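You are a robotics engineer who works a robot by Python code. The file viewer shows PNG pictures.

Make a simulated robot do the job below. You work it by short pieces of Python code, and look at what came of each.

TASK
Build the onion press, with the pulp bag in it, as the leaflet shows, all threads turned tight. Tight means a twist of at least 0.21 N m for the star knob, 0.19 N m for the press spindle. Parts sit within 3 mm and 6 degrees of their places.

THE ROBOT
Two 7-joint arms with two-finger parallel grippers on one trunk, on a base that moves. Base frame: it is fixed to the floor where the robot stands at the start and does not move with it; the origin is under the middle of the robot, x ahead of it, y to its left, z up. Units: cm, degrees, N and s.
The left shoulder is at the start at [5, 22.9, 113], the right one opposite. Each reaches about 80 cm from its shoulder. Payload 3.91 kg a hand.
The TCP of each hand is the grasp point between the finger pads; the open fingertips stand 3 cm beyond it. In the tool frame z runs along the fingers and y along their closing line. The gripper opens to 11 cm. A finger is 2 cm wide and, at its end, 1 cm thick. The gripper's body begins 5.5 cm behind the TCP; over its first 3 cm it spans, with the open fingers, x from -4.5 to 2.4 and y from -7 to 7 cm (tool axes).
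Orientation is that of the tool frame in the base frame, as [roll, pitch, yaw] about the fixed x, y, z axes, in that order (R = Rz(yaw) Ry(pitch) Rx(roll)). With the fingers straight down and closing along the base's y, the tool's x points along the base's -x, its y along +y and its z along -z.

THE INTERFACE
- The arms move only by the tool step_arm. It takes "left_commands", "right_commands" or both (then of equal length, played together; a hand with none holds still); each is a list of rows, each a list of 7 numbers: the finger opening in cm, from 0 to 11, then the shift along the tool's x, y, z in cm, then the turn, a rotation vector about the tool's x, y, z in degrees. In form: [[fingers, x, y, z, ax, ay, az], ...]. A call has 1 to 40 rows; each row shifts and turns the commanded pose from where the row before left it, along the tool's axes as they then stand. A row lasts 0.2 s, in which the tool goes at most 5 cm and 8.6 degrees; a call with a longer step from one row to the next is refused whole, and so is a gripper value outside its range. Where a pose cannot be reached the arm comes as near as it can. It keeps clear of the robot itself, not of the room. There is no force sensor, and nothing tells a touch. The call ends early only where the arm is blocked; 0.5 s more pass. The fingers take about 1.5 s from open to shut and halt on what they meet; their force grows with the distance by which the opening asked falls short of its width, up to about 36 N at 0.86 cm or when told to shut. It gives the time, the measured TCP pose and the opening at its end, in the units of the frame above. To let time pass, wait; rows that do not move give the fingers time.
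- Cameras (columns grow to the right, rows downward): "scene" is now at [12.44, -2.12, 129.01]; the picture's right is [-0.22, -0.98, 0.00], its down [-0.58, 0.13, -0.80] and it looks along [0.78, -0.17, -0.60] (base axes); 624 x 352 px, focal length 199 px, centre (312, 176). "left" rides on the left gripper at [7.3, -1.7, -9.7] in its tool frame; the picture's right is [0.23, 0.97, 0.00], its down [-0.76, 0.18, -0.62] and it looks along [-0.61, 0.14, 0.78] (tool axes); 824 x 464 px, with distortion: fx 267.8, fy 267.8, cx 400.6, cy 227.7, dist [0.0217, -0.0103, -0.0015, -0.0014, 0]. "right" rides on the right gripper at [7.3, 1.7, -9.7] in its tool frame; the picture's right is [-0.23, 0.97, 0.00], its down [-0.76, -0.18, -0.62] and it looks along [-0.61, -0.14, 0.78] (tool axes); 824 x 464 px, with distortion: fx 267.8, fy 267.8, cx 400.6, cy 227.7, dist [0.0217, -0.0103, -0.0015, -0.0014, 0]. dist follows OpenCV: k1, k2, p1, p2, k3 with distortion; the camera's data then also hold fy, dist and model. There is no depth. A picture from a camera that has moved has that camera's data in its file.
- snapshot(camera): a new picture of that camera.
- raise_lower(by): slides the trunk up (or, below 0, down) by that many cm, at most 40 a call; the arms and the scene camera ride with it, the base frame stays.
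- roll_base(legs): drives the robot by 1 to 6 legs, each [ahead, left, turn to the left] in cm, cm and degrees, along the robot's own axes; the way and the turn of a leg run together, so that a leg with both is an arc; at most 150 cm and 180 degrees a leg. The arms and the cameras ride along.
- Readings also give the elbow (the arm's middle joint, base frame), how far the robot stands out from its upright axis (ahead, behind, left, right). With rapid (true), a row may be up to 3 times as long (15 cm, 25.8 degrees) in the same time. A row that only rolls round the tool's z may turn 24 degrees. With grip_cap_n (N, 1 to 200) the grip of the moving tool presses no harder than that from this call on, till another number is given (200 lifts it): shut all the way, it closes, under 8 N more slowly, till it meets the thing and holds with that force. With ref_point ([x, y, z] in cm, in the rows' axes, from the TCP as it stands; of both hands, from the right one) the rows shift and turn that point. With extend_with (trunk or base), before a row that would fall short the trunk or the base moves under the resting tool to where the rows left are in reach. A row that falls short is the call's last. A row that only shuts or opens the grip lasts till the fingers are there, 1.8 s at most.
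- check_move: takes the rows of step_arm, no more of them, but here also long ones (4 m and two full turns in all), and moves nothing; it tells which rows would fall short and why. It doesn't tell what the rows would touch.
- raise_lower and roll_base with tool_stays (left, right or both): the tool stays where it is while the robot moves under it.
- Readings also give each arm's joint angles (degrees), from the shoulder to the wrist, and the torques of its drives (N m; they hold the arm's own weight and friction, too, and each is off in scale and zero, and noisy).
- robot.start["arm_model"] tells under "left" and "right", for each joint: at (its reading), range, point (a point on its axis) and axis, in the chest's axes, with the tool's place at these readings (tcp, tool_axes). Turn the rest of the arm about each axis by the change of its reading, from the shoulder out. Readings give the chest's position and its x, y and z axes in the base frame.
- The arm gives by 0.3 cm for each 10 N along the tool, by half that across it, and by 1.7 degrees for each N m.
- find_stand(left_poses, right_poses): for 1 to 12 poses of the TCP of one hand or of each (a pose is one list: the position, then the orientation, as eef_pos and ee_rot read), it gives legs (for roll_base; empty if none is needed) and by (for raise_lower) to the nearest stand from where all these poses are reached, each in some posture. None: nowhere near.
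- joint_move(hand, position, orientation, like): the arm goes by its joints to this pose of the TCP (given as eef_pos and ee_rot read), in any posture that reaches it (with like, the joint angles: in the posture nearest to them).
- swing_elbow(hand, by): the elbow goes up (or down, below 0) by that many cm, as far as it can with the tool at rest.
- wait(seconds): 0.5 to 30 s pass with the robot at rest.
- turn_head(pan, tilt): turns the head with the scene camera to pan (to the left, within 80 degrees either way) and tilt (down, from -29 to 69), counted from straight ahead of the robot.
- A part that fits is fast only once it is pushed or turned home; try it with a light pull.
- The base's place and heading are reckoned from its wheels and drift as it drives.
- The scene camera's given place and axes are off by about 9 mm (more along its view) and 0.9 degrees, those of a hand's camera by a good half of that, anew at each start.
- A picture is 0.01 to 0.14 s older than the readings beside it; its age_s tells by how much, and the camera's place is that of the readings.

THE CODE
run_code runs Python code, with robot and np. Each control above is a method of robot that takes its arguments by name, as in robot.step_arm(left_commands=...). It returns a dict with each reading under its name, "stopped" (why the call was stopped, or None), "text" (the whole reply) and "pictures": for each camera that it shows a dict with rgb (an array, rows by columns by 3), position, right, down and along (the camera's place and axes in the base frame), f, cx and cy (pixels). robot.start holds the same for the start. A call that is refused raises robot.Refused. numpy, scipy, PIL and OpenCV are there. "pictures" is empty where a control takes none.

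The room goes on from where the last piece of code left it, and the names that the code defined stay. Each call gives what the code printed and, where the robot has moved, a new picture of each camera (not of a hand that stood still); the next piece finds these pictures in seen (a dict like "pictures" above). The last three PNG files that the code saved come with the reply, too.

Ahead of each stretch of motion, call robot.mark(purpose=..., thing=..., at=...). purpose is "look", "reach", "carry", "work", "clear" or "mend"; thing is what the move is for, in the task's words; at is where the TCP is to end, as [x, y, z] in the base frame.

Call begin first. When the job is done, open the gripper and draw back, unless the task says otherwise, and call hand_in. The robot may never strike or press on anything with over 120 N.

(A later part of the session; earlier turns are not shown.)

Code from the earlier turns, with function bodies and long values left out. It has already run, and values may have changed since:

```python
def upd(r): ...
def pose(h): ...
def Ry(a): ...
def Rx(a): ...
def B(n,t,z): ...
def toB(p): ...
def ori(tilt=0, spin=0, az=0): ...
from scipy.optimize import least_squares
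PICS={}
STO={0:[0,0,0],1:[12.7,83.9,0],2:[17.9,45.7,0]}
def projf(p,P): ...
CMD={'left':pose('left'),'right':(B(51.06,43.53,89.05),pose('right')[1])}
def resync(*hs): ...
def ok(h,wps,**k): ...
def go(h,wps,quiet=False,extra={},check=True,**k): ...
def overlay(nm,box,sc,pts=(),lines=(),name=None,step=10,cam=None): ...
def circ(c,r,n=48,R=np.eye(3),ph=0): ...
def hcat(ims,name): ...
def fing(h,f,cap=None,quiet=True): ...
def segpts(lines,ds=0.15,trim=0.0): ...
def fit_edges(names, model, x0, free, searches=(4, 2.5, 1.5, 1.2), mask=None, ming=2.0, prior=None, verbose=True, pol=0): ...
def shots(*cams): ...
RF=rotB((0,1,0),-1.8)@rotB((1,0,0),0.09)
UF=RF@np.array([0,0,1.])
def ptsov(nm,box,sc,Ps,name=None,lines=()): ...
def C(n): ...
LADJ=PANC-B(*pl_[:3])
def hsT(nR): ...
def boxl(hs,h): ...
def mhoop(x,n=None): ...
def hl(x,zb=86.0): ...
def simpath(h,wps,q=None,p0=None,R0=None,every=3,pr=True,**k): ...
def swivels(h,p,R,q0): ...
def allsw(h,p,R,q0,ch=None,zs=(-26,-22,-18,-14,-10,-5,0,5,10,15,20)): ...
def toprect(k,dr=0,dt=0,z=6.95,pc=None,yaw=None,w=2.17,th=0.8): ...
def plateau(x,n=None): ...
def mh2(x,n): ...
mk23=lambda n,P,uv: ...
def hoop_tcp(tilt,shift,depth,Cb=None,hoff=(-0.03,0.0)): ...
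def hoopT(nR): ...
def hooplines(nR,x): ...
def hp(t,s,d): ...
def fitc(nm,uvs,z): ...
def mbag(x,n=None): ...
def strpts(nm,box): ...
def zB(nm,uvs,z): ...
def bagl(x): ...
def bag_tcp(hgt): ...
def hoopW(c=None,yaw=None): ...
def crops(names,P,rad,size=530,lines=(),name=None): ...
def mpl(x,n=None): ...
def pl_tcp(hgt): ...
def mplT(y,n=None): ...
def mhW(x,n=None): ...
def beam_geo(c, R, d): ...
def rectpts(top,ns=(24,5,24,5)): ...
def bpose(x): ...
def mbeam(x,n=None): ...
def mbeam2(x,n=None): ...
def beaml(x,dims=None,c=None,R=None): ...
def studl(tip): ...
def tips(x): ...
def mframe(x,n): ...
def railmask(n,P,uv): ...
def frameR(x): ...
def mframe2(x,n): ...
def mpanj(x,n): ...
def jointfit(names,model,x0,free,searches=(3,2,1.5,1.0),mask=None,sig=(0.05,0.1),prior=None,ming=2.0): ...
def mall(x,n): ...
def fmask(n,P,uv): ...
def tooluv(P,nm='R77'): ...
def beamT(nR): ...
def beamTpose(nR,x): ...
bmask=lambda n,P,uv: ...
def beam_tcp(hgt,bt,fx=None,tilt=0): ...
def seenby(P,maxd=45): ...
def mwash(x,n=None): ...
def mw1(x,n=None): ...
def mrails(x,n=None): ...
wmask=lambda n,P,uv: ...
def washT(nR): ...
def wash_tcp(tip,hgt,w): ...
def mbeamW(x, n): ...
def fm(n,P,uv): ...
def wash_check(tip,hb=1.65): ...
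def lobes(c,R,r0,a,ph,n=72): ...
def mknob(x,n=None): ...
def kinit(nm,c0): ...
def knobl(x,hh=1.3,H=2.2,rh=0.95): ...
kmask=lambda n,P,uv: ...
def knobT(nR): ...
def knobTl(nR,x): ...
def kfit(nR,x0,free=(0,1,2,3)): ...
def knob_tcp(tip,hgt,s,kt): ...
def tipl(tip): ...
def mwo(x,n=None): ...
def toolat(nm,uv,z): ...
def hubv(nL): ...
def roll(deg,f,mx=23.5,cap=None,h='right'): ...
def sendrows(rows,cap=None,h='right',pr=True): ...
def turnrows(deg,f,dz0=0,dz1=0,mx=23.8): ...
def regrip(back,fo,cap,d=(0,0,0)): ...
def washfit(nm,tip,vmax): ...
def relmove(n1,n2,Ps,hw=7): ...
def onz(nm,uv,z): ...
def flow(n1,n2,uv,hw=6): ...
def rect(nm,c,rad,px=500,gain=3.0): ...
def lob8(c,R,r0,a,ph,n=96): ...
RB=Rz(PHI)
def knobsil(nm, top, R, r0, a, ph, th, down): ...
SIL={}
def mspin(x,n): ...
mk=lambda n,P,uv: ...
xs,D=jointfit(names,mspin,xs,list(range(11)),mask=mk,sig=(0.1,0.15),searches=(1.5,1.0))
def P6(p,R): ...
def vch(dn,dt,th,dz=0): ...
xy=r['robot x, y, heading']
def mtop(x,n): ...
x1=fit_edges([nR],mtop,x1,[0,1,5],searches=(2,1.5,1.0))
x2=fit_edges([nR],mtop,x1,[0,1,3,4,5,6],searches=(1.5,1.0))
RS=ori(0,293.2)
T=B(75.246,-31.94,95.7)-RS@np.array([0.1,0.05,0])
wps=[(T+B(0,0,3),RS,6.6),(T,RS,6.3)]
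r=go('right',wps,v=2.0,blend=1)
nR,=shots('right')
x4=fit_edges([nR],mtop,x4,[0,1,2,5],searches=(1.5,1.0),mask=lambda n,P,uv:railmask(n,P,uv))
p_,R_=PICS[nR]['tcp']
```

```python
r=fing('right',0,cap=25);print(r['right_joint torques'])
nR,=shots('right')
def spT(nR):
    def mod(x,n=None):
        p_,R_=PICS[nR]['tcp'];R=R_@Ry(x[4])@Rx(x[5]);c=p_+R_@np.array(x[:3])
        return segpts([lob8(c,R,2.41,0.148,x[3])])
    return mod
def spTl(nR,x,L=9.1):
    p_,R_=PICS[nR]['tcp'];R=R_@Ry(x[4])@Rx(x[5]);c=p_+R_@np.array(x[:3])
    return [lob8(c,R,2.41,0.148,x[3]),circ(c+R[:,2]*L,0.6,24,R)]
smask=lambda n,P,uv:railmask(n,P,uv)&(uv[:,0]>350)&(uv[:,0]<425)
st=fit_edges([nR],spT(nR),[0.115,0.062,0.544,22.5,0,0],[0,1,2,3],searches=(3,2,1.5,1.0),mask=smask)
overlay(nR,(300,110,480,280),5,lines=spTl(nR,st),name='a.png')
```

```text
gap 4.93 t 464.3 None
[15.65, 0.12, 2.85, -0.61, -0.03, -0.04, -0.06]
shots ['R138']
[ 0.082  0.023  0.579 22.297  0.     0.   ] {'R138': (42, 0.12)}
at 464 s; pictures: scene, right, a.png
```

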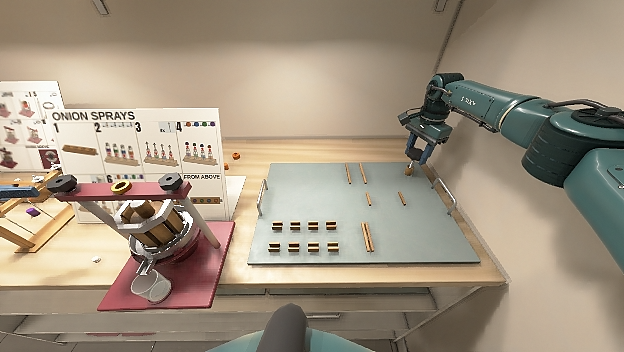

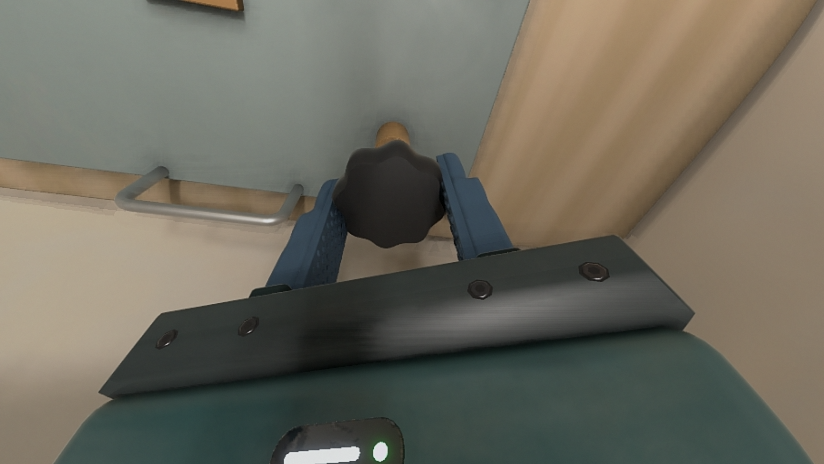

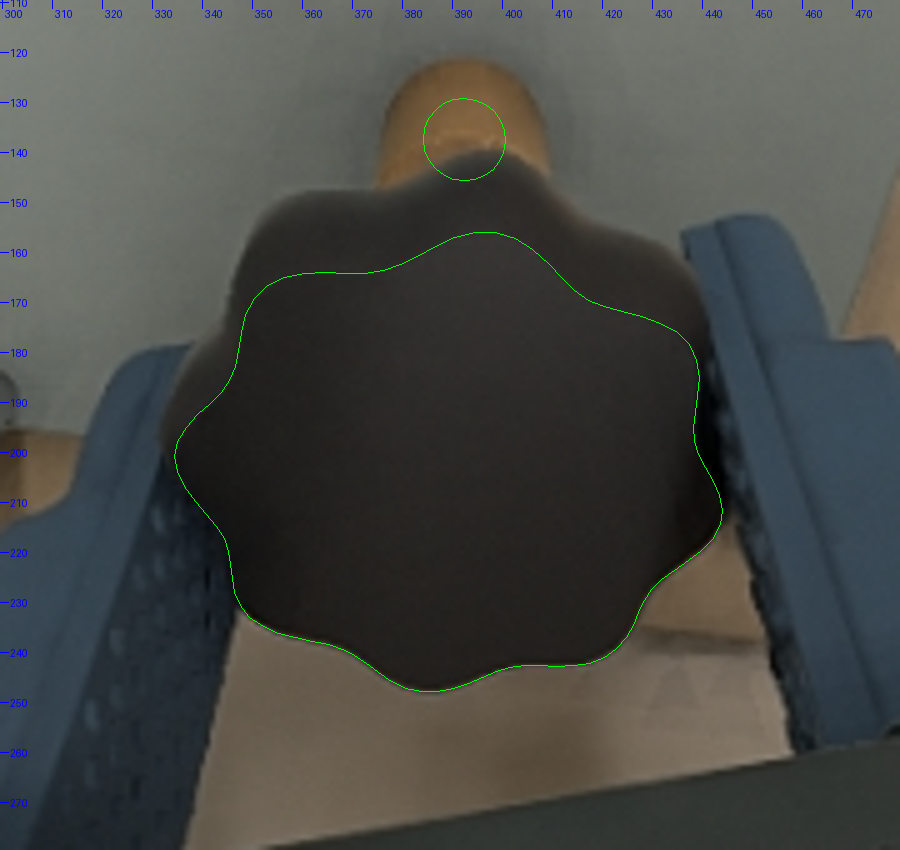

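```python
p,R=CMD['right']
robot.mark(purpose='carry',thing='press spindle',at=[float(x) for x in B(47.2,32.3,118)])
r=go('right',[(p+B(0,0,6.5),R,0)],v=1.3);print(r['stands out'])
nR,nS=shots('right','scene')
st=fit_edges([nR],spT(nR),st,[0,1,2,3],searches=(3,2,1.5,1.0),mask=smask)
hcat([overlay(nR,(340,110,450,220),6,lines=spTl(nR,st)),overlay(nS,(395,110,455,185),9)],'a.png')
```

```text
t 466.1 stopped None
right pos [68.25, -45.02, 102.23] B [ 75.256 -31.96  102.23 ] rot [179.9, 0.1, 102.8] gap 4.93 q [96.7, 26.2, -99.5, 32.2, -81.3, 91.5, -106.8] tau [15.98, -0.93, 2.76, -0.5, -0.03, -0.03, -0.03] elbowB [ 45.145 -33.369 119.95 ]
  err B [0.016 0.092 0.03 ] [-0.1 -0.1 -0. ]
[69.7, 29.5, 74.5, 40.7]
shots ['R139', 'S139']
[ 0.075  0.022  0.586 22.289  0.     0.   ] {'R139': (40, 0.11)}
at 466 s; pictures: scene, right, a.png
```

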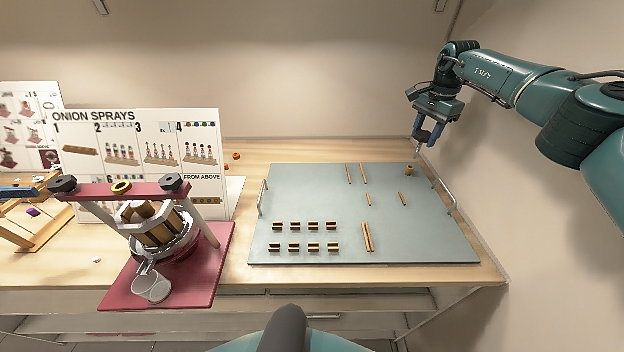

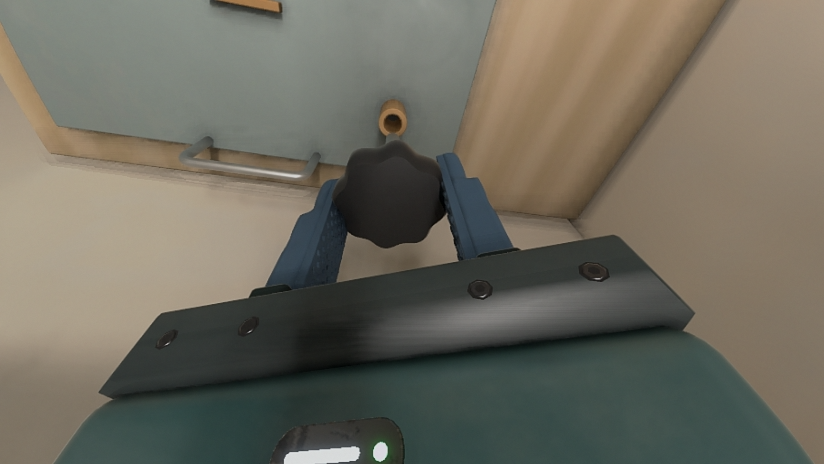

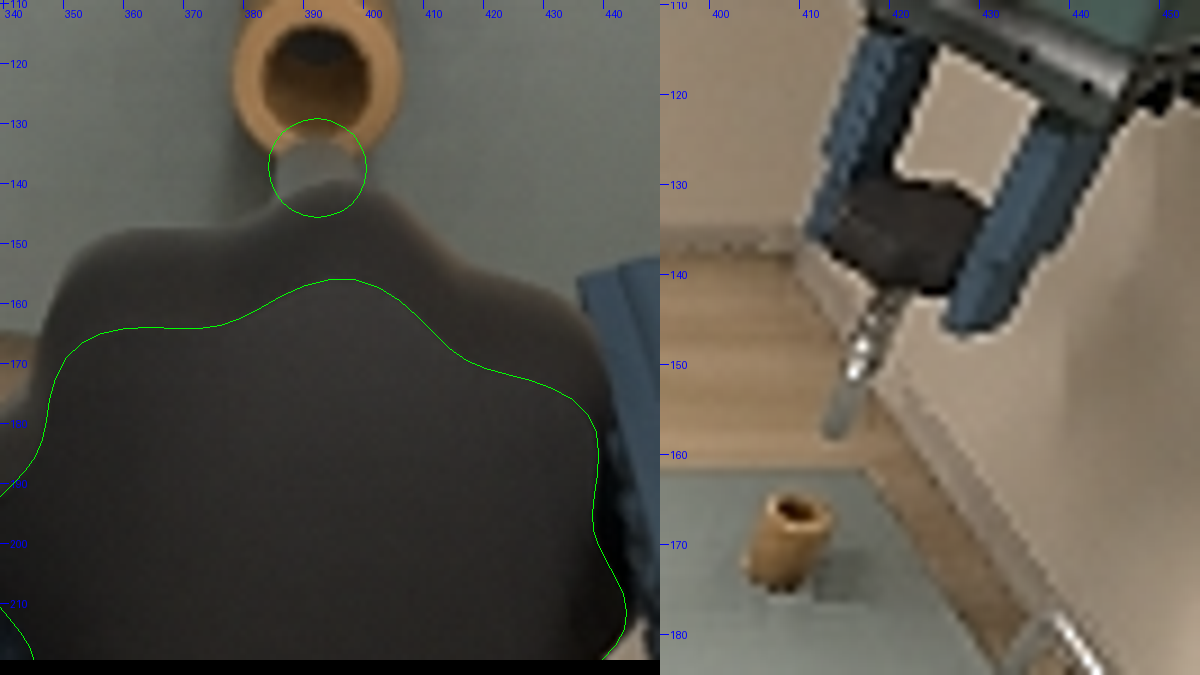

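```python
r=upd(robot.roll_base(legs=[[-0.35,21.8,0]],tool_stays='left'));print(r['text'])
xy=r['robot x, y, heading'];STAND=9;STO[9]=[xy[0],xy[1],0];resync()
print(toB(np.array([xy[0],xy[1],0])),toB(pose('right')[0]),toB(pose('left')[0]))
nR,nL,nS=shots('right','left','scene');PICS[nL]['adj']=LADJ
print(flow('L133',nL,[(400,20),(410,40),(385,60),(330,120),(100,100),(230,80),(130,205),(447,200),(620,440)],7))
print(flow('S135',nS,[(253,185),(312,196),(197,182),(208,306),(319,305),(365,246),(160,130),(570,260),(30,100)],5))
```

```text
time: 470.9
left_eef_pos: [51.52, 44.73, 105.69]
left_ee_rot: [179.9, -78.1, -85.1]
left_finger_gap: 10.85
left_joint angles: [128.2, 111.9, -132.7, 118.6, -28.4, 64.5, -83.4]
left_joint torques: [3.33, -6.15, 6.29, 2.35, 0.99, -0.08, -0.12]
left_elbow: [21.39, 72.46, 109.77]
right_eef_pos: [71.73, -23.51, 102.06]
right_ee_rot: [179.9, 0.1, 102.7]
right_finger_gap: 4.93
right_joint angles: [96.6, 26.0, -99.5, 31.9, -81.4, 91.5, -106.9]
right_joint torques: [16.26, -0.61, 2.88, -0.42, -0.01, -0.04, -0.04]
right_elbow: [41.8, -19.39, 119.86]
trunk travel left (down, up): [-39.1, 11.2]
robot x, y, heading: [14.21, 20.56, -9.5]
stands out: [69.7, 29.5, 58.3, 40.6]
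chest position: [14.6, 20.57, 117.17]
chest axes: [[0.9858, -0.168, -0.0001], [0.168, 0.9858, 0.0], [0.0001, 0.0, 1.0]]
head pan, tilt: [0.0, 42.1]
[10.265 22.787  0.   ] [ 74.796 -10.175 102.06 ] [ 42.599  53.295 105.69 ]
shots ['R140', 'L140', 'S140']
[[  0.99  -1.18]
 [  0.19  -1.26]
 [ -0.29  -1.43]
 [  0.08  -0.57]
 [  0.54  -1.21]
 [  0.26  -0.65]
 [  0.43  -1.14]
 [  0.31  -0.38]
 [-38.06   0.61]]
[[-0.07  0.21]
 [-0.14  0.12]
 [-0.17  0.33]
 [-0.03  0.11]
 [-0.18  0.02]
 [-0.08  0.1 ]
 [ 0.09 -0.18]
 [-0.36  0.13]
 [-0.1   0.23]]
at 471 s; pictures: scene, right
```

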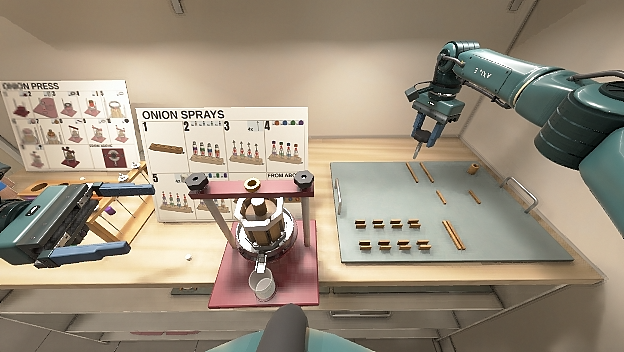

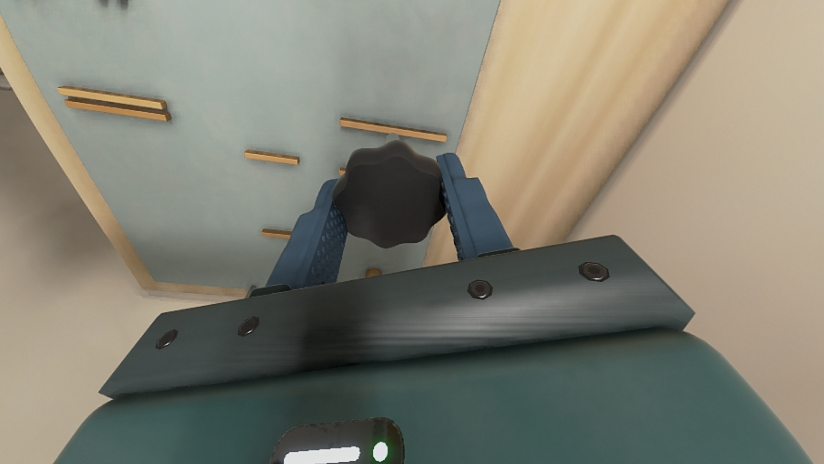

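```python
def mnut(x,n=None): return segpts([circ(B(*x[:3]),x[3],48,RF),circ(B(*x[:3]),x[4],32,RF)])
xn,D=jointfit(['R124','R125','R127','R133','R134'],mnut,[47.33,32.3,108.55,1.3,0.8],[0,1,2,3,4],searches=(4,3,2,1.5,1.0),sig=(0.08,0.15))
crops(['R124','R134'],B(*xn[:3]),2.2,size=600,lines=[circ(B(*xn[:3]),xn[3],48,RF),circ(B(*xn[:3]),xn[4],32,RF)],name='a.png')
print(toB(UF))
s=425;Rk=RF@ori(0,s);pk=B(47.17,32.38,111.5)+UF*7.7-B(0.12,0.02,0)
p,R=CMD['right']
wps=[(B(60,7,114),RF@ori(0,340),0),(B(50,22,122.5),RF@ori(0,385),0),(pk+UF*2.5+B(0,-1.5,0),RF@ori(0,418),0),(pk,Rk,0)]
o=simpath('right',wps,blend=2,every=2);print(ok('right',wps,blend=2))
```

```text
[47.252, 32.342, 108.391, 1.279, 0.779] {'R124': (76, 0.24), 'R125': (78, 0.24), 'R127': (80, 0.25), 'R133': (75, 0.25), 'R134': (78, 0.33)}
sd [0.042, 0.055, 0.097, 0.009, 0.006]
[-0.031 -0.002  1.   ]
0 [ 73.5  -8.6 103.1] q [  98.   30.  -99.   43.  -81.   92. -103.] e 0.0 el [ 43.7 -13.4 120.9]
2 [ 69.7  -4.3 106.2] q [ 103.   36.  -98.   62.  -81.   94. -102.] e 0.0 el [ 41.9 -16.  122.7]
4 [ 65.3   0.8 109.7] q [ 107.   37.  -96.   77.  -79.   96. -103.] e 0.0 el [ 41.  -16.8 124.5]
6 [ 61.1   5.9 113.2] q [ 110.   36.  -93.   86.  -75.   99. -105.] e 0.0 el [ 40.9 -16.1 126.2]
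8 [ 57.5  10.8 116.1] q [ 113.   31.  -89.   90.  -72.  102. -110.] e 0.0 el [ 41.5 -14.  127.9]
10 [ 54.3  15.5 118.8] q [ 115.   25.  -85.   91.  -68.  104. -116.] e 0.0 el [ 42.2 -11.  129.6]
12 [ 51.3  20.2 121.3] q [ 117.   18.  -82.   89.  -65.  105. -123.] e 0.0 el [ 42.7  -7.3 131.2]
14 [ 49.1  24.5 122.2] q [ 118.   11.  -79.   86.  -65.  106. -132.] e 0.0 el [ 43.1  -3.6 131.8]
16 [ 47.7  28.3 121.8] q [ 117.    5.  -78.   83.  -66.  106. -143.] e 0.0 el [ 43.4  -0.2 131.7]
18 [ 46.9  31.3 120.4] q [ 115.   -0.  -77.   81.  -68.  105. -154.] e 0.0 el [ 43.7   2.6 130.8]
19 [ 46.8  32.3 119.2] q [ 114.   -2.  -78.   81.  -69.  104. -156.] e 0.0 el [ 43.9   3.4 130.2]
True
at 471 s; pictures: scene, a.png
```

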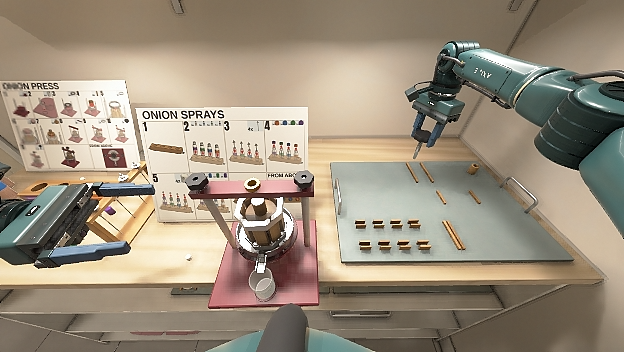

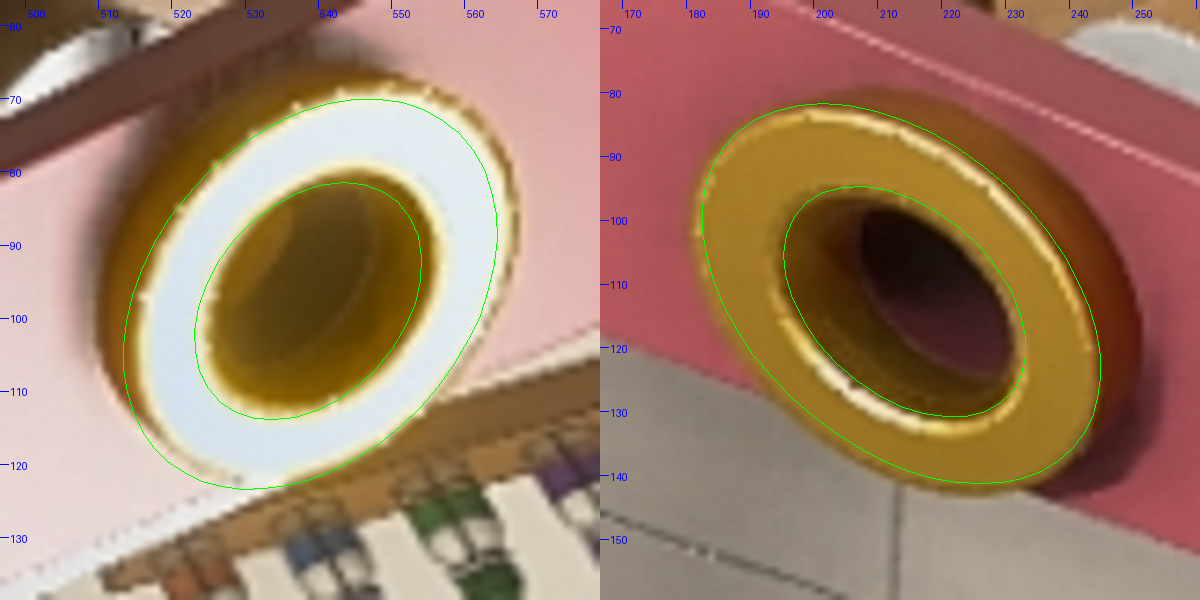

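```python
robot.mark(purpose='carry',thing='press spindle',at=[float(x) for x in pk])
r=go('right',wps,blend=2)
nR,nL,nS=shots('right','left','scene');PICS[nL]['adj']=LADJ
st=fit_edges([nR],spT(nR),st,[0,1,2,3],searches=(3,2,1.5,1.0),mask=smask)
NUT=B(47.27,32.36,108.42);nl=[circ(NUT,1.28,48,RF),circ(NUT,0.78,32,RF)]
hcat([overlay(nR,(360,100,425,165),9,lines=spTl(nR,st,9.0)[1:]+nl),overlay(nS,(233,150,273,200),12)],'a.png')
hcat([overlay(nL,(400,0,460,50),12,lines=spTl(nR,st,9.0)[1:]+nl),overlay(nL,(400,0,460,50),12)],'b.png')
```

```text
t 475.4 stopped None
right pos [51.8, 23.46, 119.11] B [ 46.714  32.425 119.11 ] rot [-178.4, 0.9, -125.3] gap 4.93 q [118.2, -1.3, -82.2, 81.0, -64.6, 100.2, -157.9] tau [11.14, 3.88, 4.84, -2.03, -0.04, -0.12, 0.0] elbowB [ 43.248   3.169 131.96 ]
  err B [-0.094  0.078 -0.086] [ 0.005 -0.06  -0.085]
shots ['R141', 'L141', 'S141']
[ 0.062  0.025  0.598 22.592  0.     0.   ] {'R141': (37, 0.13)}
at 475 s; pictures: scene, right, a.png, b.png
```

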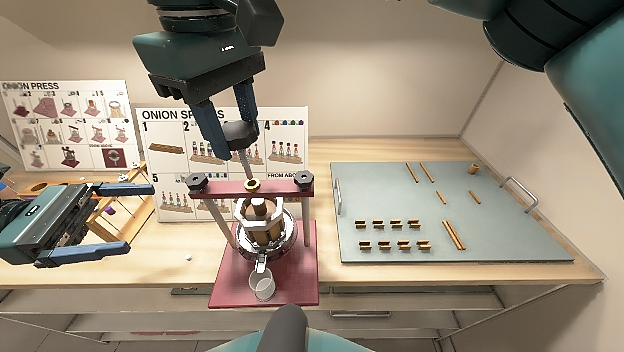

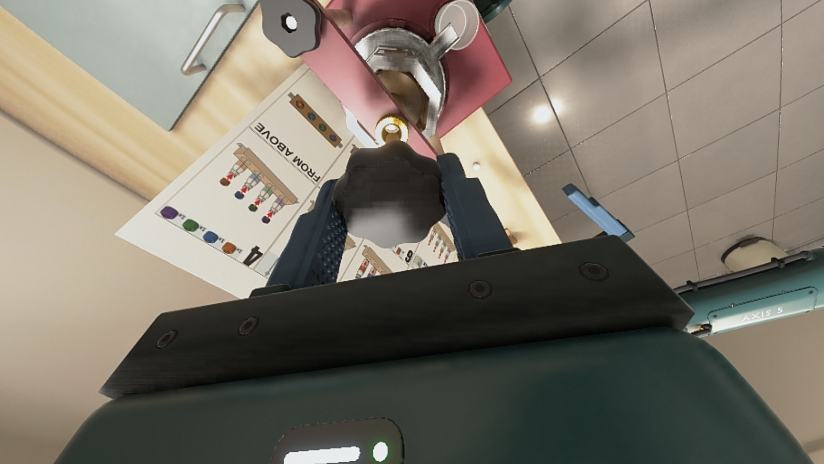

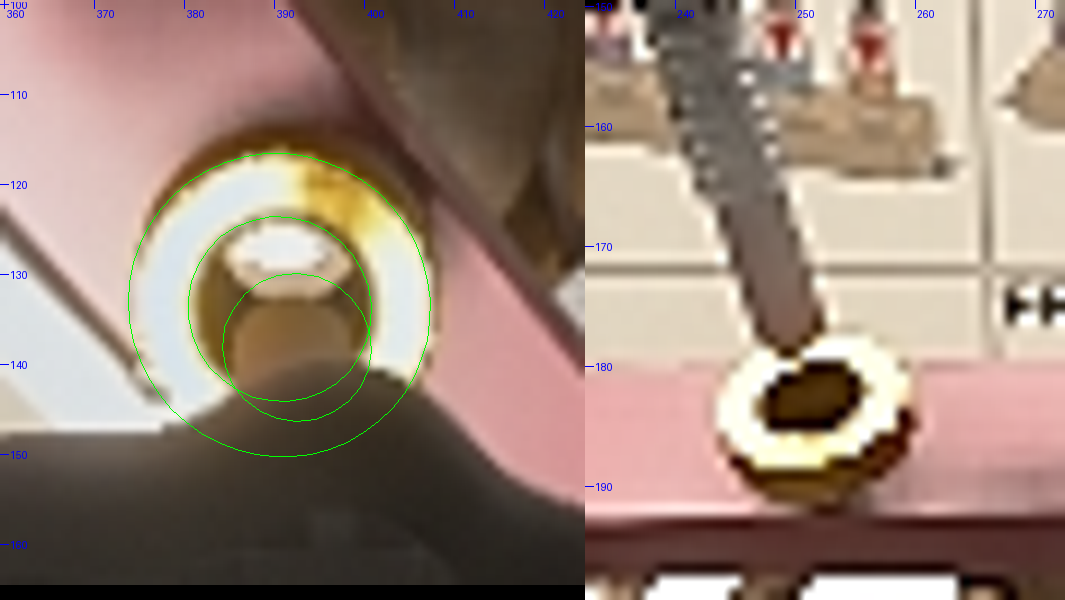

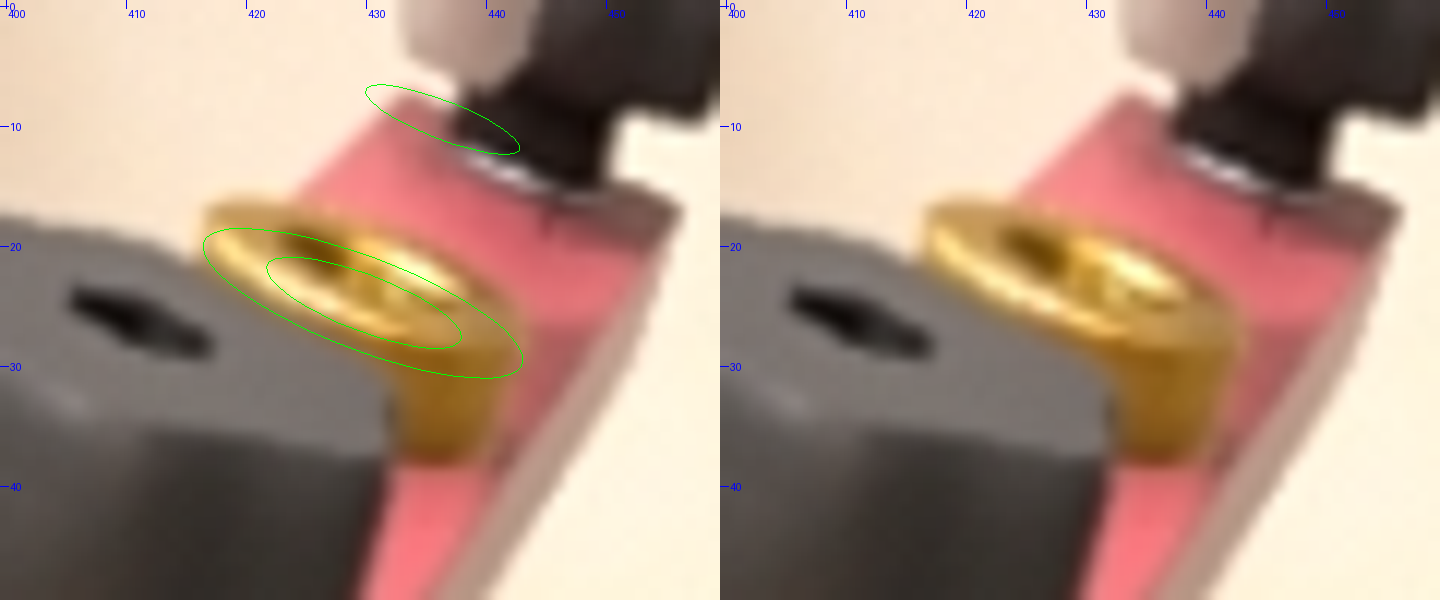

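```python
def solve_rel(obs,P0):
    # obs: name->(uv_nut,uv_tip); returns tip - nut in B
    def f(d): return np.concatenate([((projf(C(n),P0+B(*d))[0]-projf(C(n),P0)[0])-(np.array(b)-np.array(a)))*w for n,(a,b,w) in obs.items()])
    so=least_squares(f,[0,0,1.]);return so.x,so.fun.round(2)
d,res=solve_rel({nR:((390.7,133.2),(391.9,138.7),1),nL:((430,22.5),(438.3,4.5),0.7),nS:((251.5,182.7),(249.3,176.8),1)},NUT);print(d,res,'lateral',d-toB(UF)*d[2])
p_,R_=PICS[nR]['tcp'];print(toB(p_),toB(p_+R_@np.array([st[0],st[1],9.6]))-toB(NUT),toB(CMD['right'][0]))
```

```text
[-0.218 -0.013  1.424] [ 0.24 -0.18 -0.64 -0.54  0.1   0.57] lateral [-0.174 -0.011  0.001]
[ 46.783  32.394 119.196] [-0.232  0.011  1.179] [ 46.808  32.348 119.196]
at 475 s; pictures: none, as the robot has not moved
```

```python
p,R=CMD['right'];p1=p+B(0.16,0,0)
r=go('right',[(p1-UF*0.7,R,0),(p1-UF*2.9,R,0)],v=0.7)
def look():
    global nR,nL,nS
    nR,nL,nS=shots('right','left','scene');PICS[nL]['adj']=LADJ
    hcat([overlay(nR,(330,105,450,255),4),overlay(nS,(222,135,287,225),6.6),overlay(nL,(395,0,465,70),8.5)],'a.png')
    print('frame',flow('L140',nL,[(385,62),(410,27),(395,70)],6).tolist())
look();st=fit_edges([nR],spT(nR),st,[0,1,2,3],searches=(3,2,1.5,1.0),mask=smask)
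```

```text
t 477.0 stopped None
right pos [52.03, 23.16, 116.42] B [ 46.994  32.172 116.42 ] rot [-178.4, 0.8, -125.4] gap 4.93 q [115.5, -0.6, -84.0, 84.1, -66.8, 97.5, -156.7] tau [10.55, 3.02, 5.06, -1.38, -0.1, 0.06, -0.08] elbowB [ 44.171   2.576 130.56 ]
  err B [-0.065 -0.181  0.122] [0.007 0.042 0.012]
shots ['R142', 'L142', 'S142']
frame [[0.800000011920929, 0.38999998569488525], [0.05999999865889549, 0.029999999329447746], [0.6200000047683716, 0.15000000596046448]]
[ 0.085  0.024  0.576 22.422  0.     0.   ] {'R142': (44, 0.12)}
at 477 s; pictures: scene, right, a.png
```

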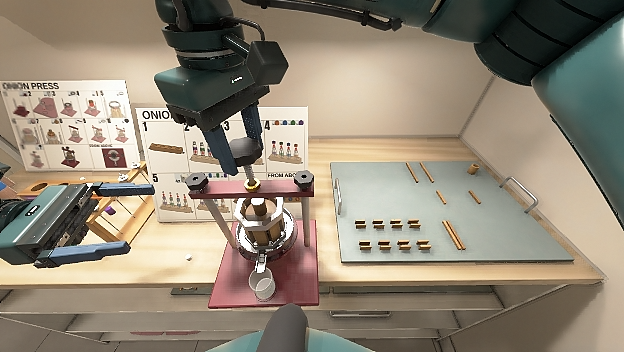

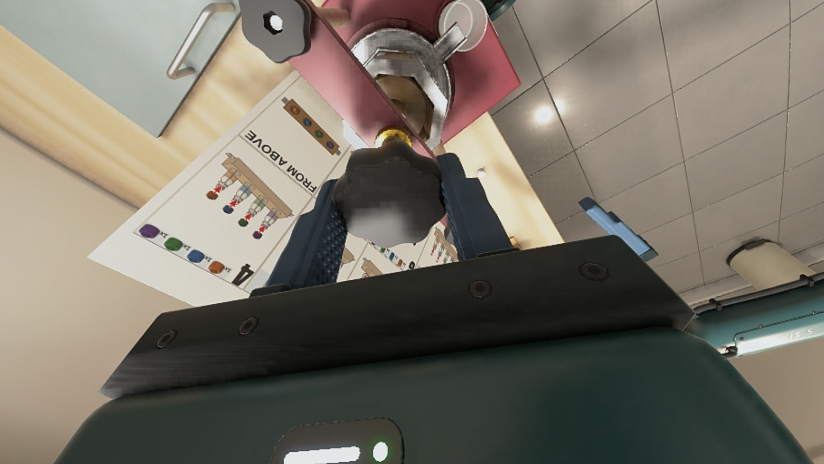

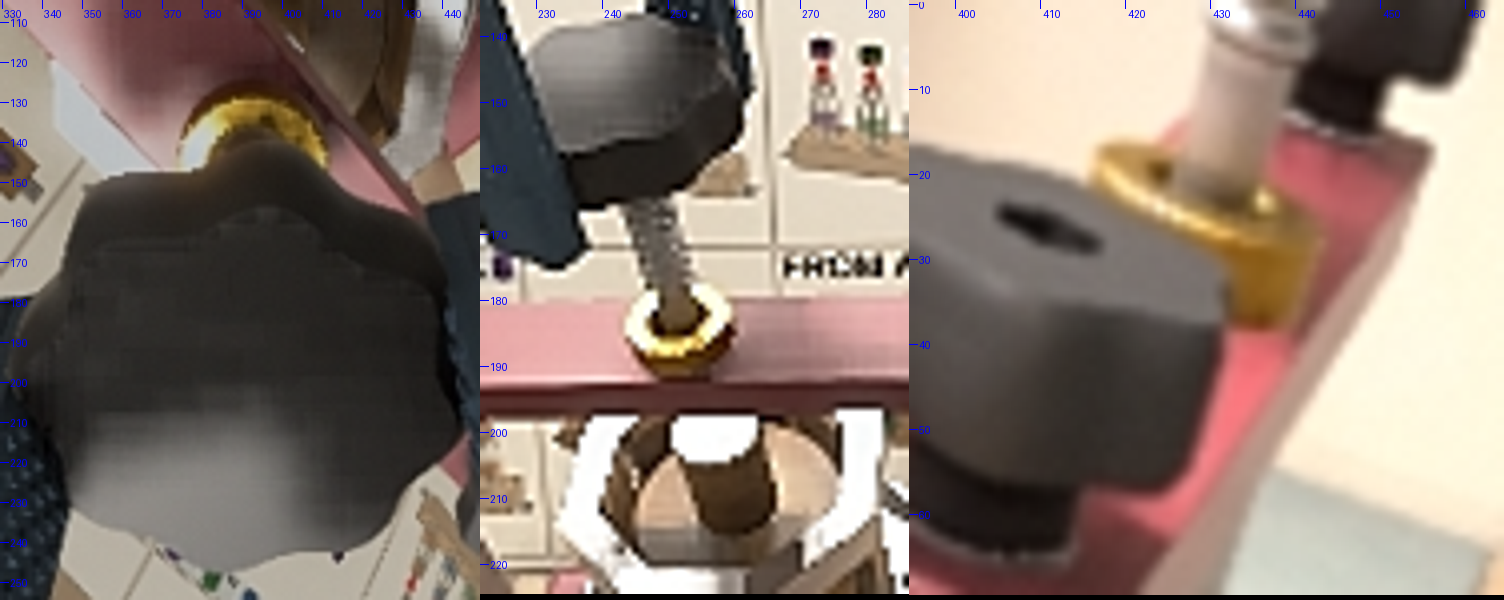

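```python
p,R=CMD['right']
r=go('right',[(p-UF*1.45+B(0.05,0.02,0),R,0)],v=0.45)
look();st=fit_edges([nR],spT(nR),st,[0,1,2,3],searches=(3,2,1.5,1.0),mask=smask)
```

```text
t 478.2 stopped None
right pos [52.2, 23.4, 115.21] B [ 47.118  32.439 115.21 ] rot [-178.5, 1.2, -125.3] gap 4.93 q [115.1, -0.2, -85.6, 85.4, -67.1, 95.3, -156.5] tau [9.73, 2.55, 3.35, -1.29, 0.13, 0.59, -0.06] elbowB [ 44.322   2.583 130.35 ]
  err B [-0.036  0.064  0.362] [-0.095 -0.36  -0.077]
shots ['R143', 'L143', 'S143']
frame [[-0.3400000035762787, -0.20999999344348907], [-0.7400000095367432, -0.3100000023841858], [-0.46000000834465027, -0.25999999046325684]]
[ 0.034  0.029  0.635 22.234  0.     0.   ] {'R143': (42, 0.09)}
at 478 s; pictures: scene, right, a.png
```

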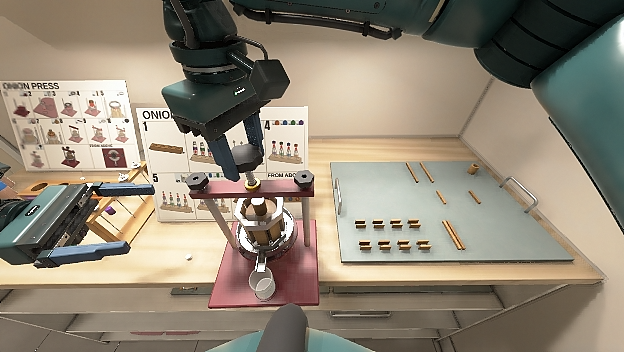

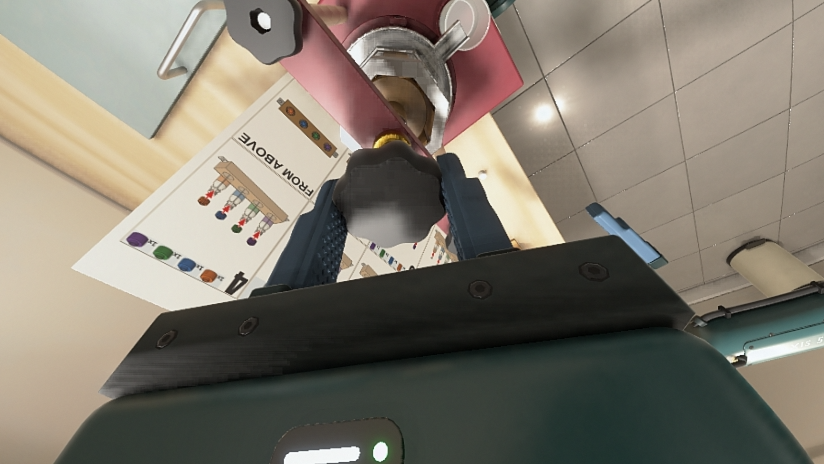

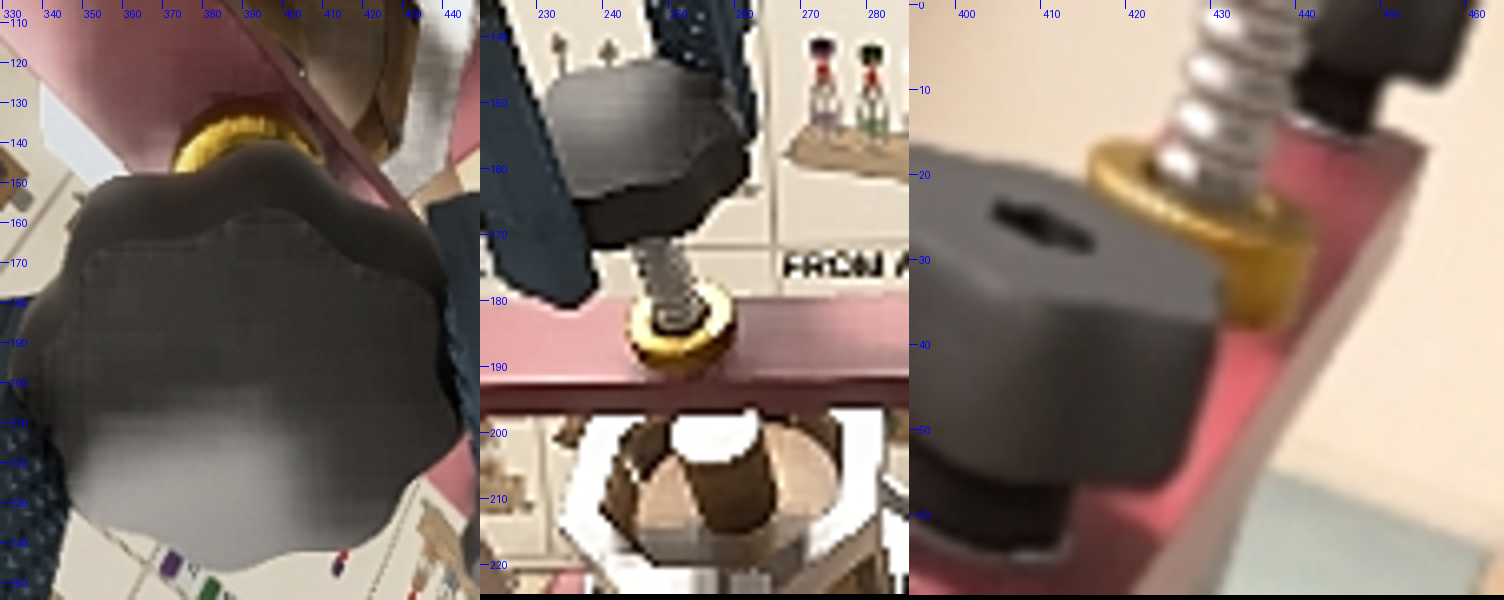

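```python
robot.mark(purpose='work',thing='press spindle',at=[float(x) for x in CMD['right'][0]-UF*1.5])
p,R=CMD['right']
rows=turnrows(288,0,-0.05,0.12);d=R.T@B(-0.05,0,0);rows[0][1]+=d[0];rows[0][2]+=d[1]
r=sendrows(rows,cap=18);tot3=288
look();st=fit_edges([nR],spT(nR),st,[0,1,2,3],searches=(3,2,1.5,1.0),mask=smask);print(toB(CMD['right'][0]),toB(pose('right')[0]),toB(np.array(r['right_elbow'])))
```

```text
t 481.3 gap 4.93 q [147.0, -8.5, -121.6, 85.6, -26.7, 70.2, 108.4] tau [9.4, 6.91, 0.9, -4.95, -0.4, 0.19, -0.01] err [-0.059 -0.051  0.003] [ 0.007  0.145 -0.016] z 114.78
shots ['R144', 'L144', 'S144']
frame [[1.190000057220459, -0.07999999821186066], [0.3799999952316284, -0.4300000071525574], [3.5, 1.0099999904632568]]
[ 0.06   0.026  0.597 22.213  0.     0.   ] {'R144': (46, 0.13)}
[ 47.107  32.375 114.777] [ 47.048  32.324 114.78 ] [ 33.371   6.633 141.91 ]
at 481 s; pictures: scene, right, a.png
```

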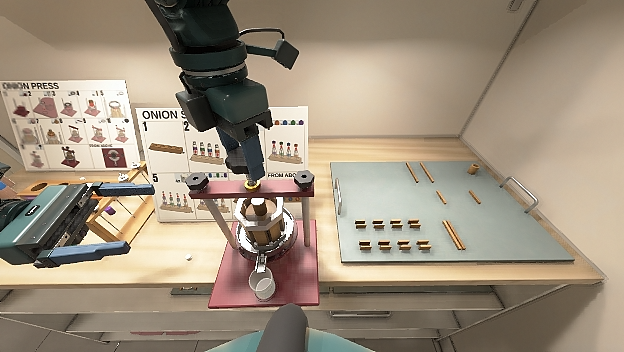

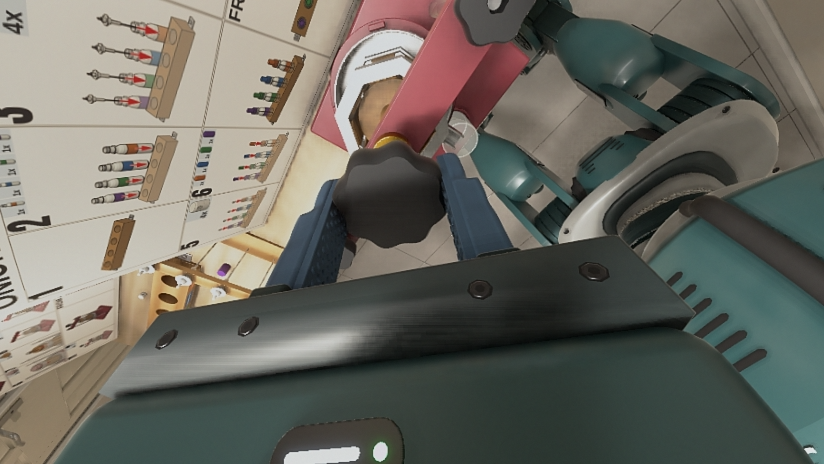

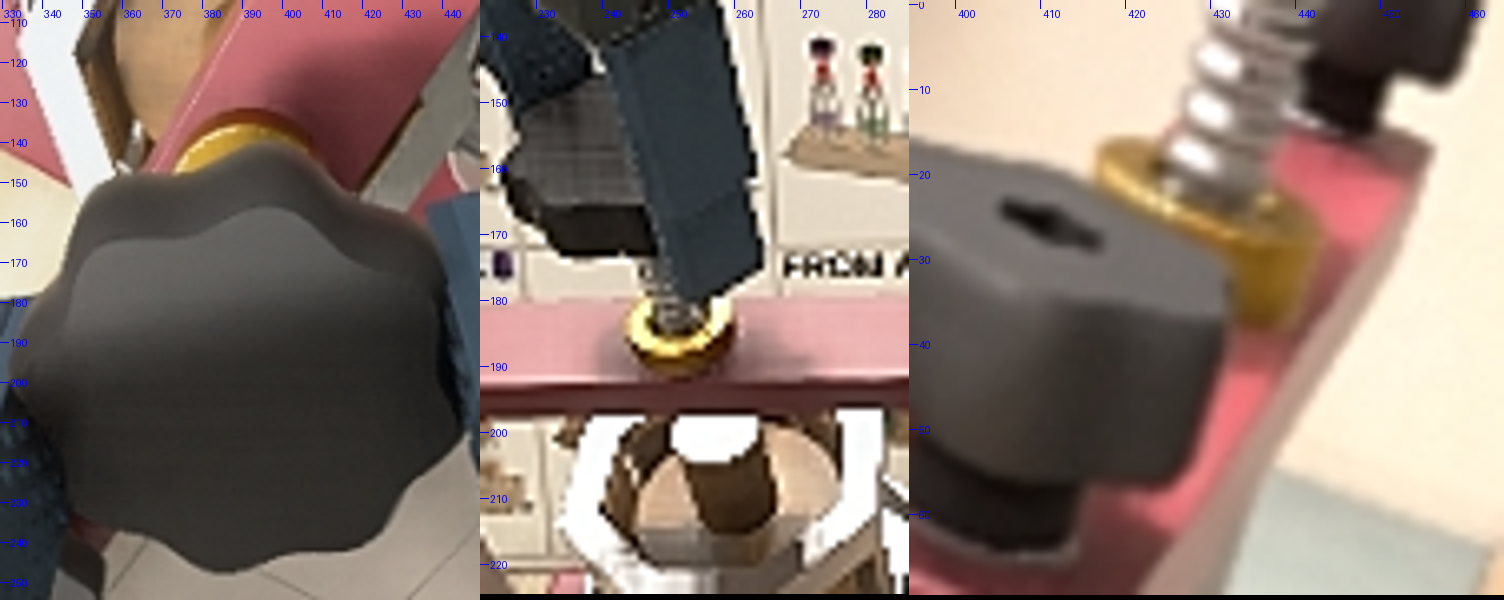

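```python
r=regrip(270,6.2,15,(0.02,0,0))
print(robot.check_move(right_commands=turnrows(297,0,0.16,0.16))['text'])
r=sendrows(turnrows(297,0,0.16,0.17));tot3+=297
look();st=fit_edges([nR],spT(nR),st,[0,1,2,3],searches=(3,2,1.5,1.0),mask=smask);print(toB(CMD['right'][0]),toB(pose('right')[0]),toB(np.array(r['right_elbow'])))
```

```text
t 485.8 gap 4.93 q [111.6, -0.7, -82.2, 85.6, -70.6, 98.4, -137.1] tau [10.99, 2.1, 4.85, -1.9, -0.09, 0.03, -0.16] err [-0.034 -0.073  0.053] [-0.15  -0.002  0.216] z 114.83
every row is in reach
t 489.0 gap 4.93 q [147.3, -8.8, -122.4, 85.8, -25.8, 69.4, 135.2] tau [9.43, 6.44, 1.6, -4.95, -0.26, -0.01, -0.02] err [-0.156  0.089  0.143] [-0.024 -0.322  0.303] z 114.59
shots ['R145', 'L145', 'S145']
frame [[0.5199999809265137, 0.36000001430511475], [0.009999999776482582, 0.10000000149011612], [0.46000000834465027, 0.20999999344348907]]
[ 0.009  0.031  0.663 22.331  0.     0.   ] {'R145': (45, 0.11)}
[ 47.137  32.375 114.447] [ 46.981  32.464 114.59 ] [ 33.221   6.453 141.76 ]
at 489 s; pictures: scene, right, a.png
```

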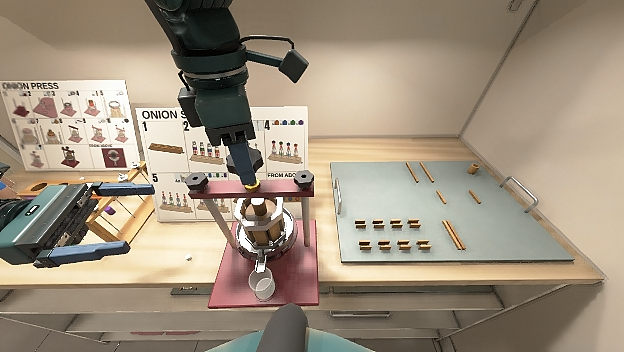

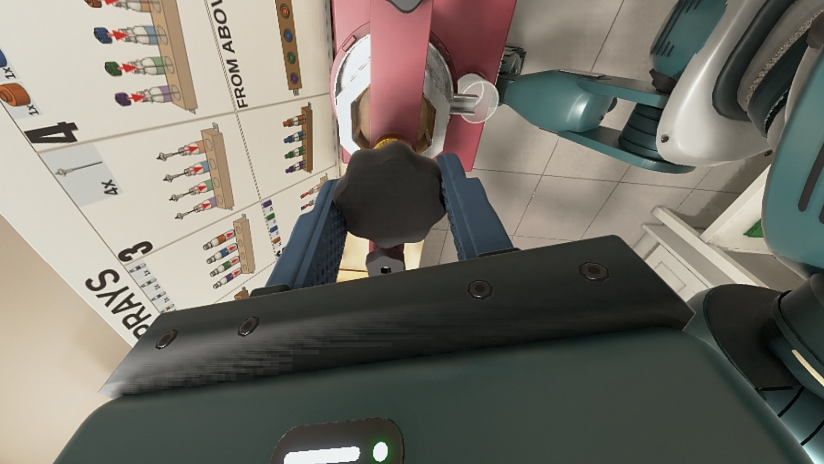

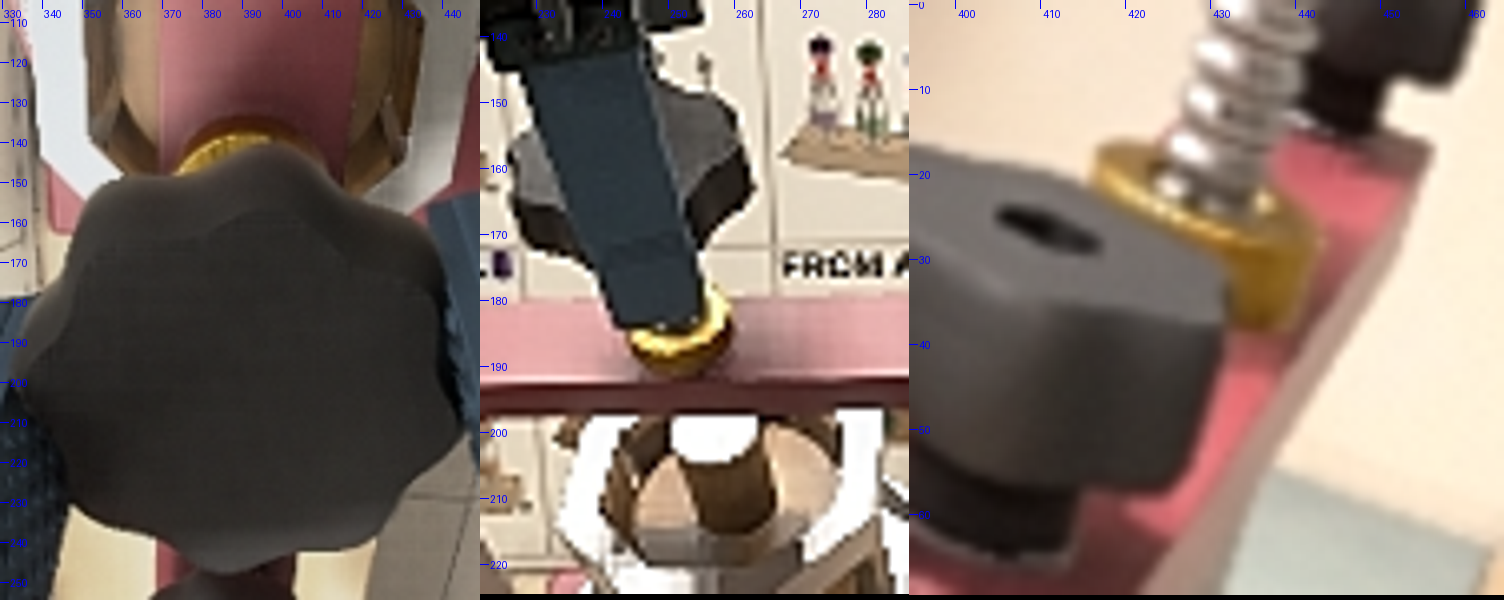

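```python
r=regrip(315,6.2,15,(0.0,0,0.03))
r=sendrows(turnrows(315,0,0.16,0.16));tot3+=315
look();st=fit_edges([nR],spT(nR),st,[0,1,2,3],searches=(3,2,1.5,1.0),mask=smask);print(toB(CMD['right'][0]),toB(pose('right')[0]),toB(np.array(r['right_elbow'])))
hcat([overlay(n_,(370,20,470,150),5) for n_ in('L140',nL)],'b.png')
```

```text
t 494.1 gap 4.91 q [108.6, -1.1, -79.2, 85.6, -73.5, 101.1, -154.3] tau [11.25, 2.0, 5.02, -1.11, -0.14, -0.01, 0.01] err [-0.152  0.069  0.143] [-0.193  0.142  0.009] z 114.62
t 497.9 gap 4.95 q [145.6, -7.9, -120.9, 86.5, -28.7, 69.4, 136.9] tau [8.52, 7.02, 1.52, -4.45, -0.25, 0.4, -0.12] err [-0.114  0.139  0.173] [ 0.077 -0.128  0.097] z 114.33
shots ['R146', 'L146', 'S146']
frame [[0.4699999988079071, -0.05999999865889549], [0.10999999940395355, -0.23000000417232513], [1.0800000429153442, 0.2199999988079071]]
[ 0.007  0.025  0.664 22.493  0.     0.   ] {'R146': (42, 0.1)}
[ 47.147  32.376 114.157] [ 47.033  32.515 114.33 ] [ 34.075   6.122 141.63 ]
at 498 s; pictures: scene, right, a.png, b.png
```

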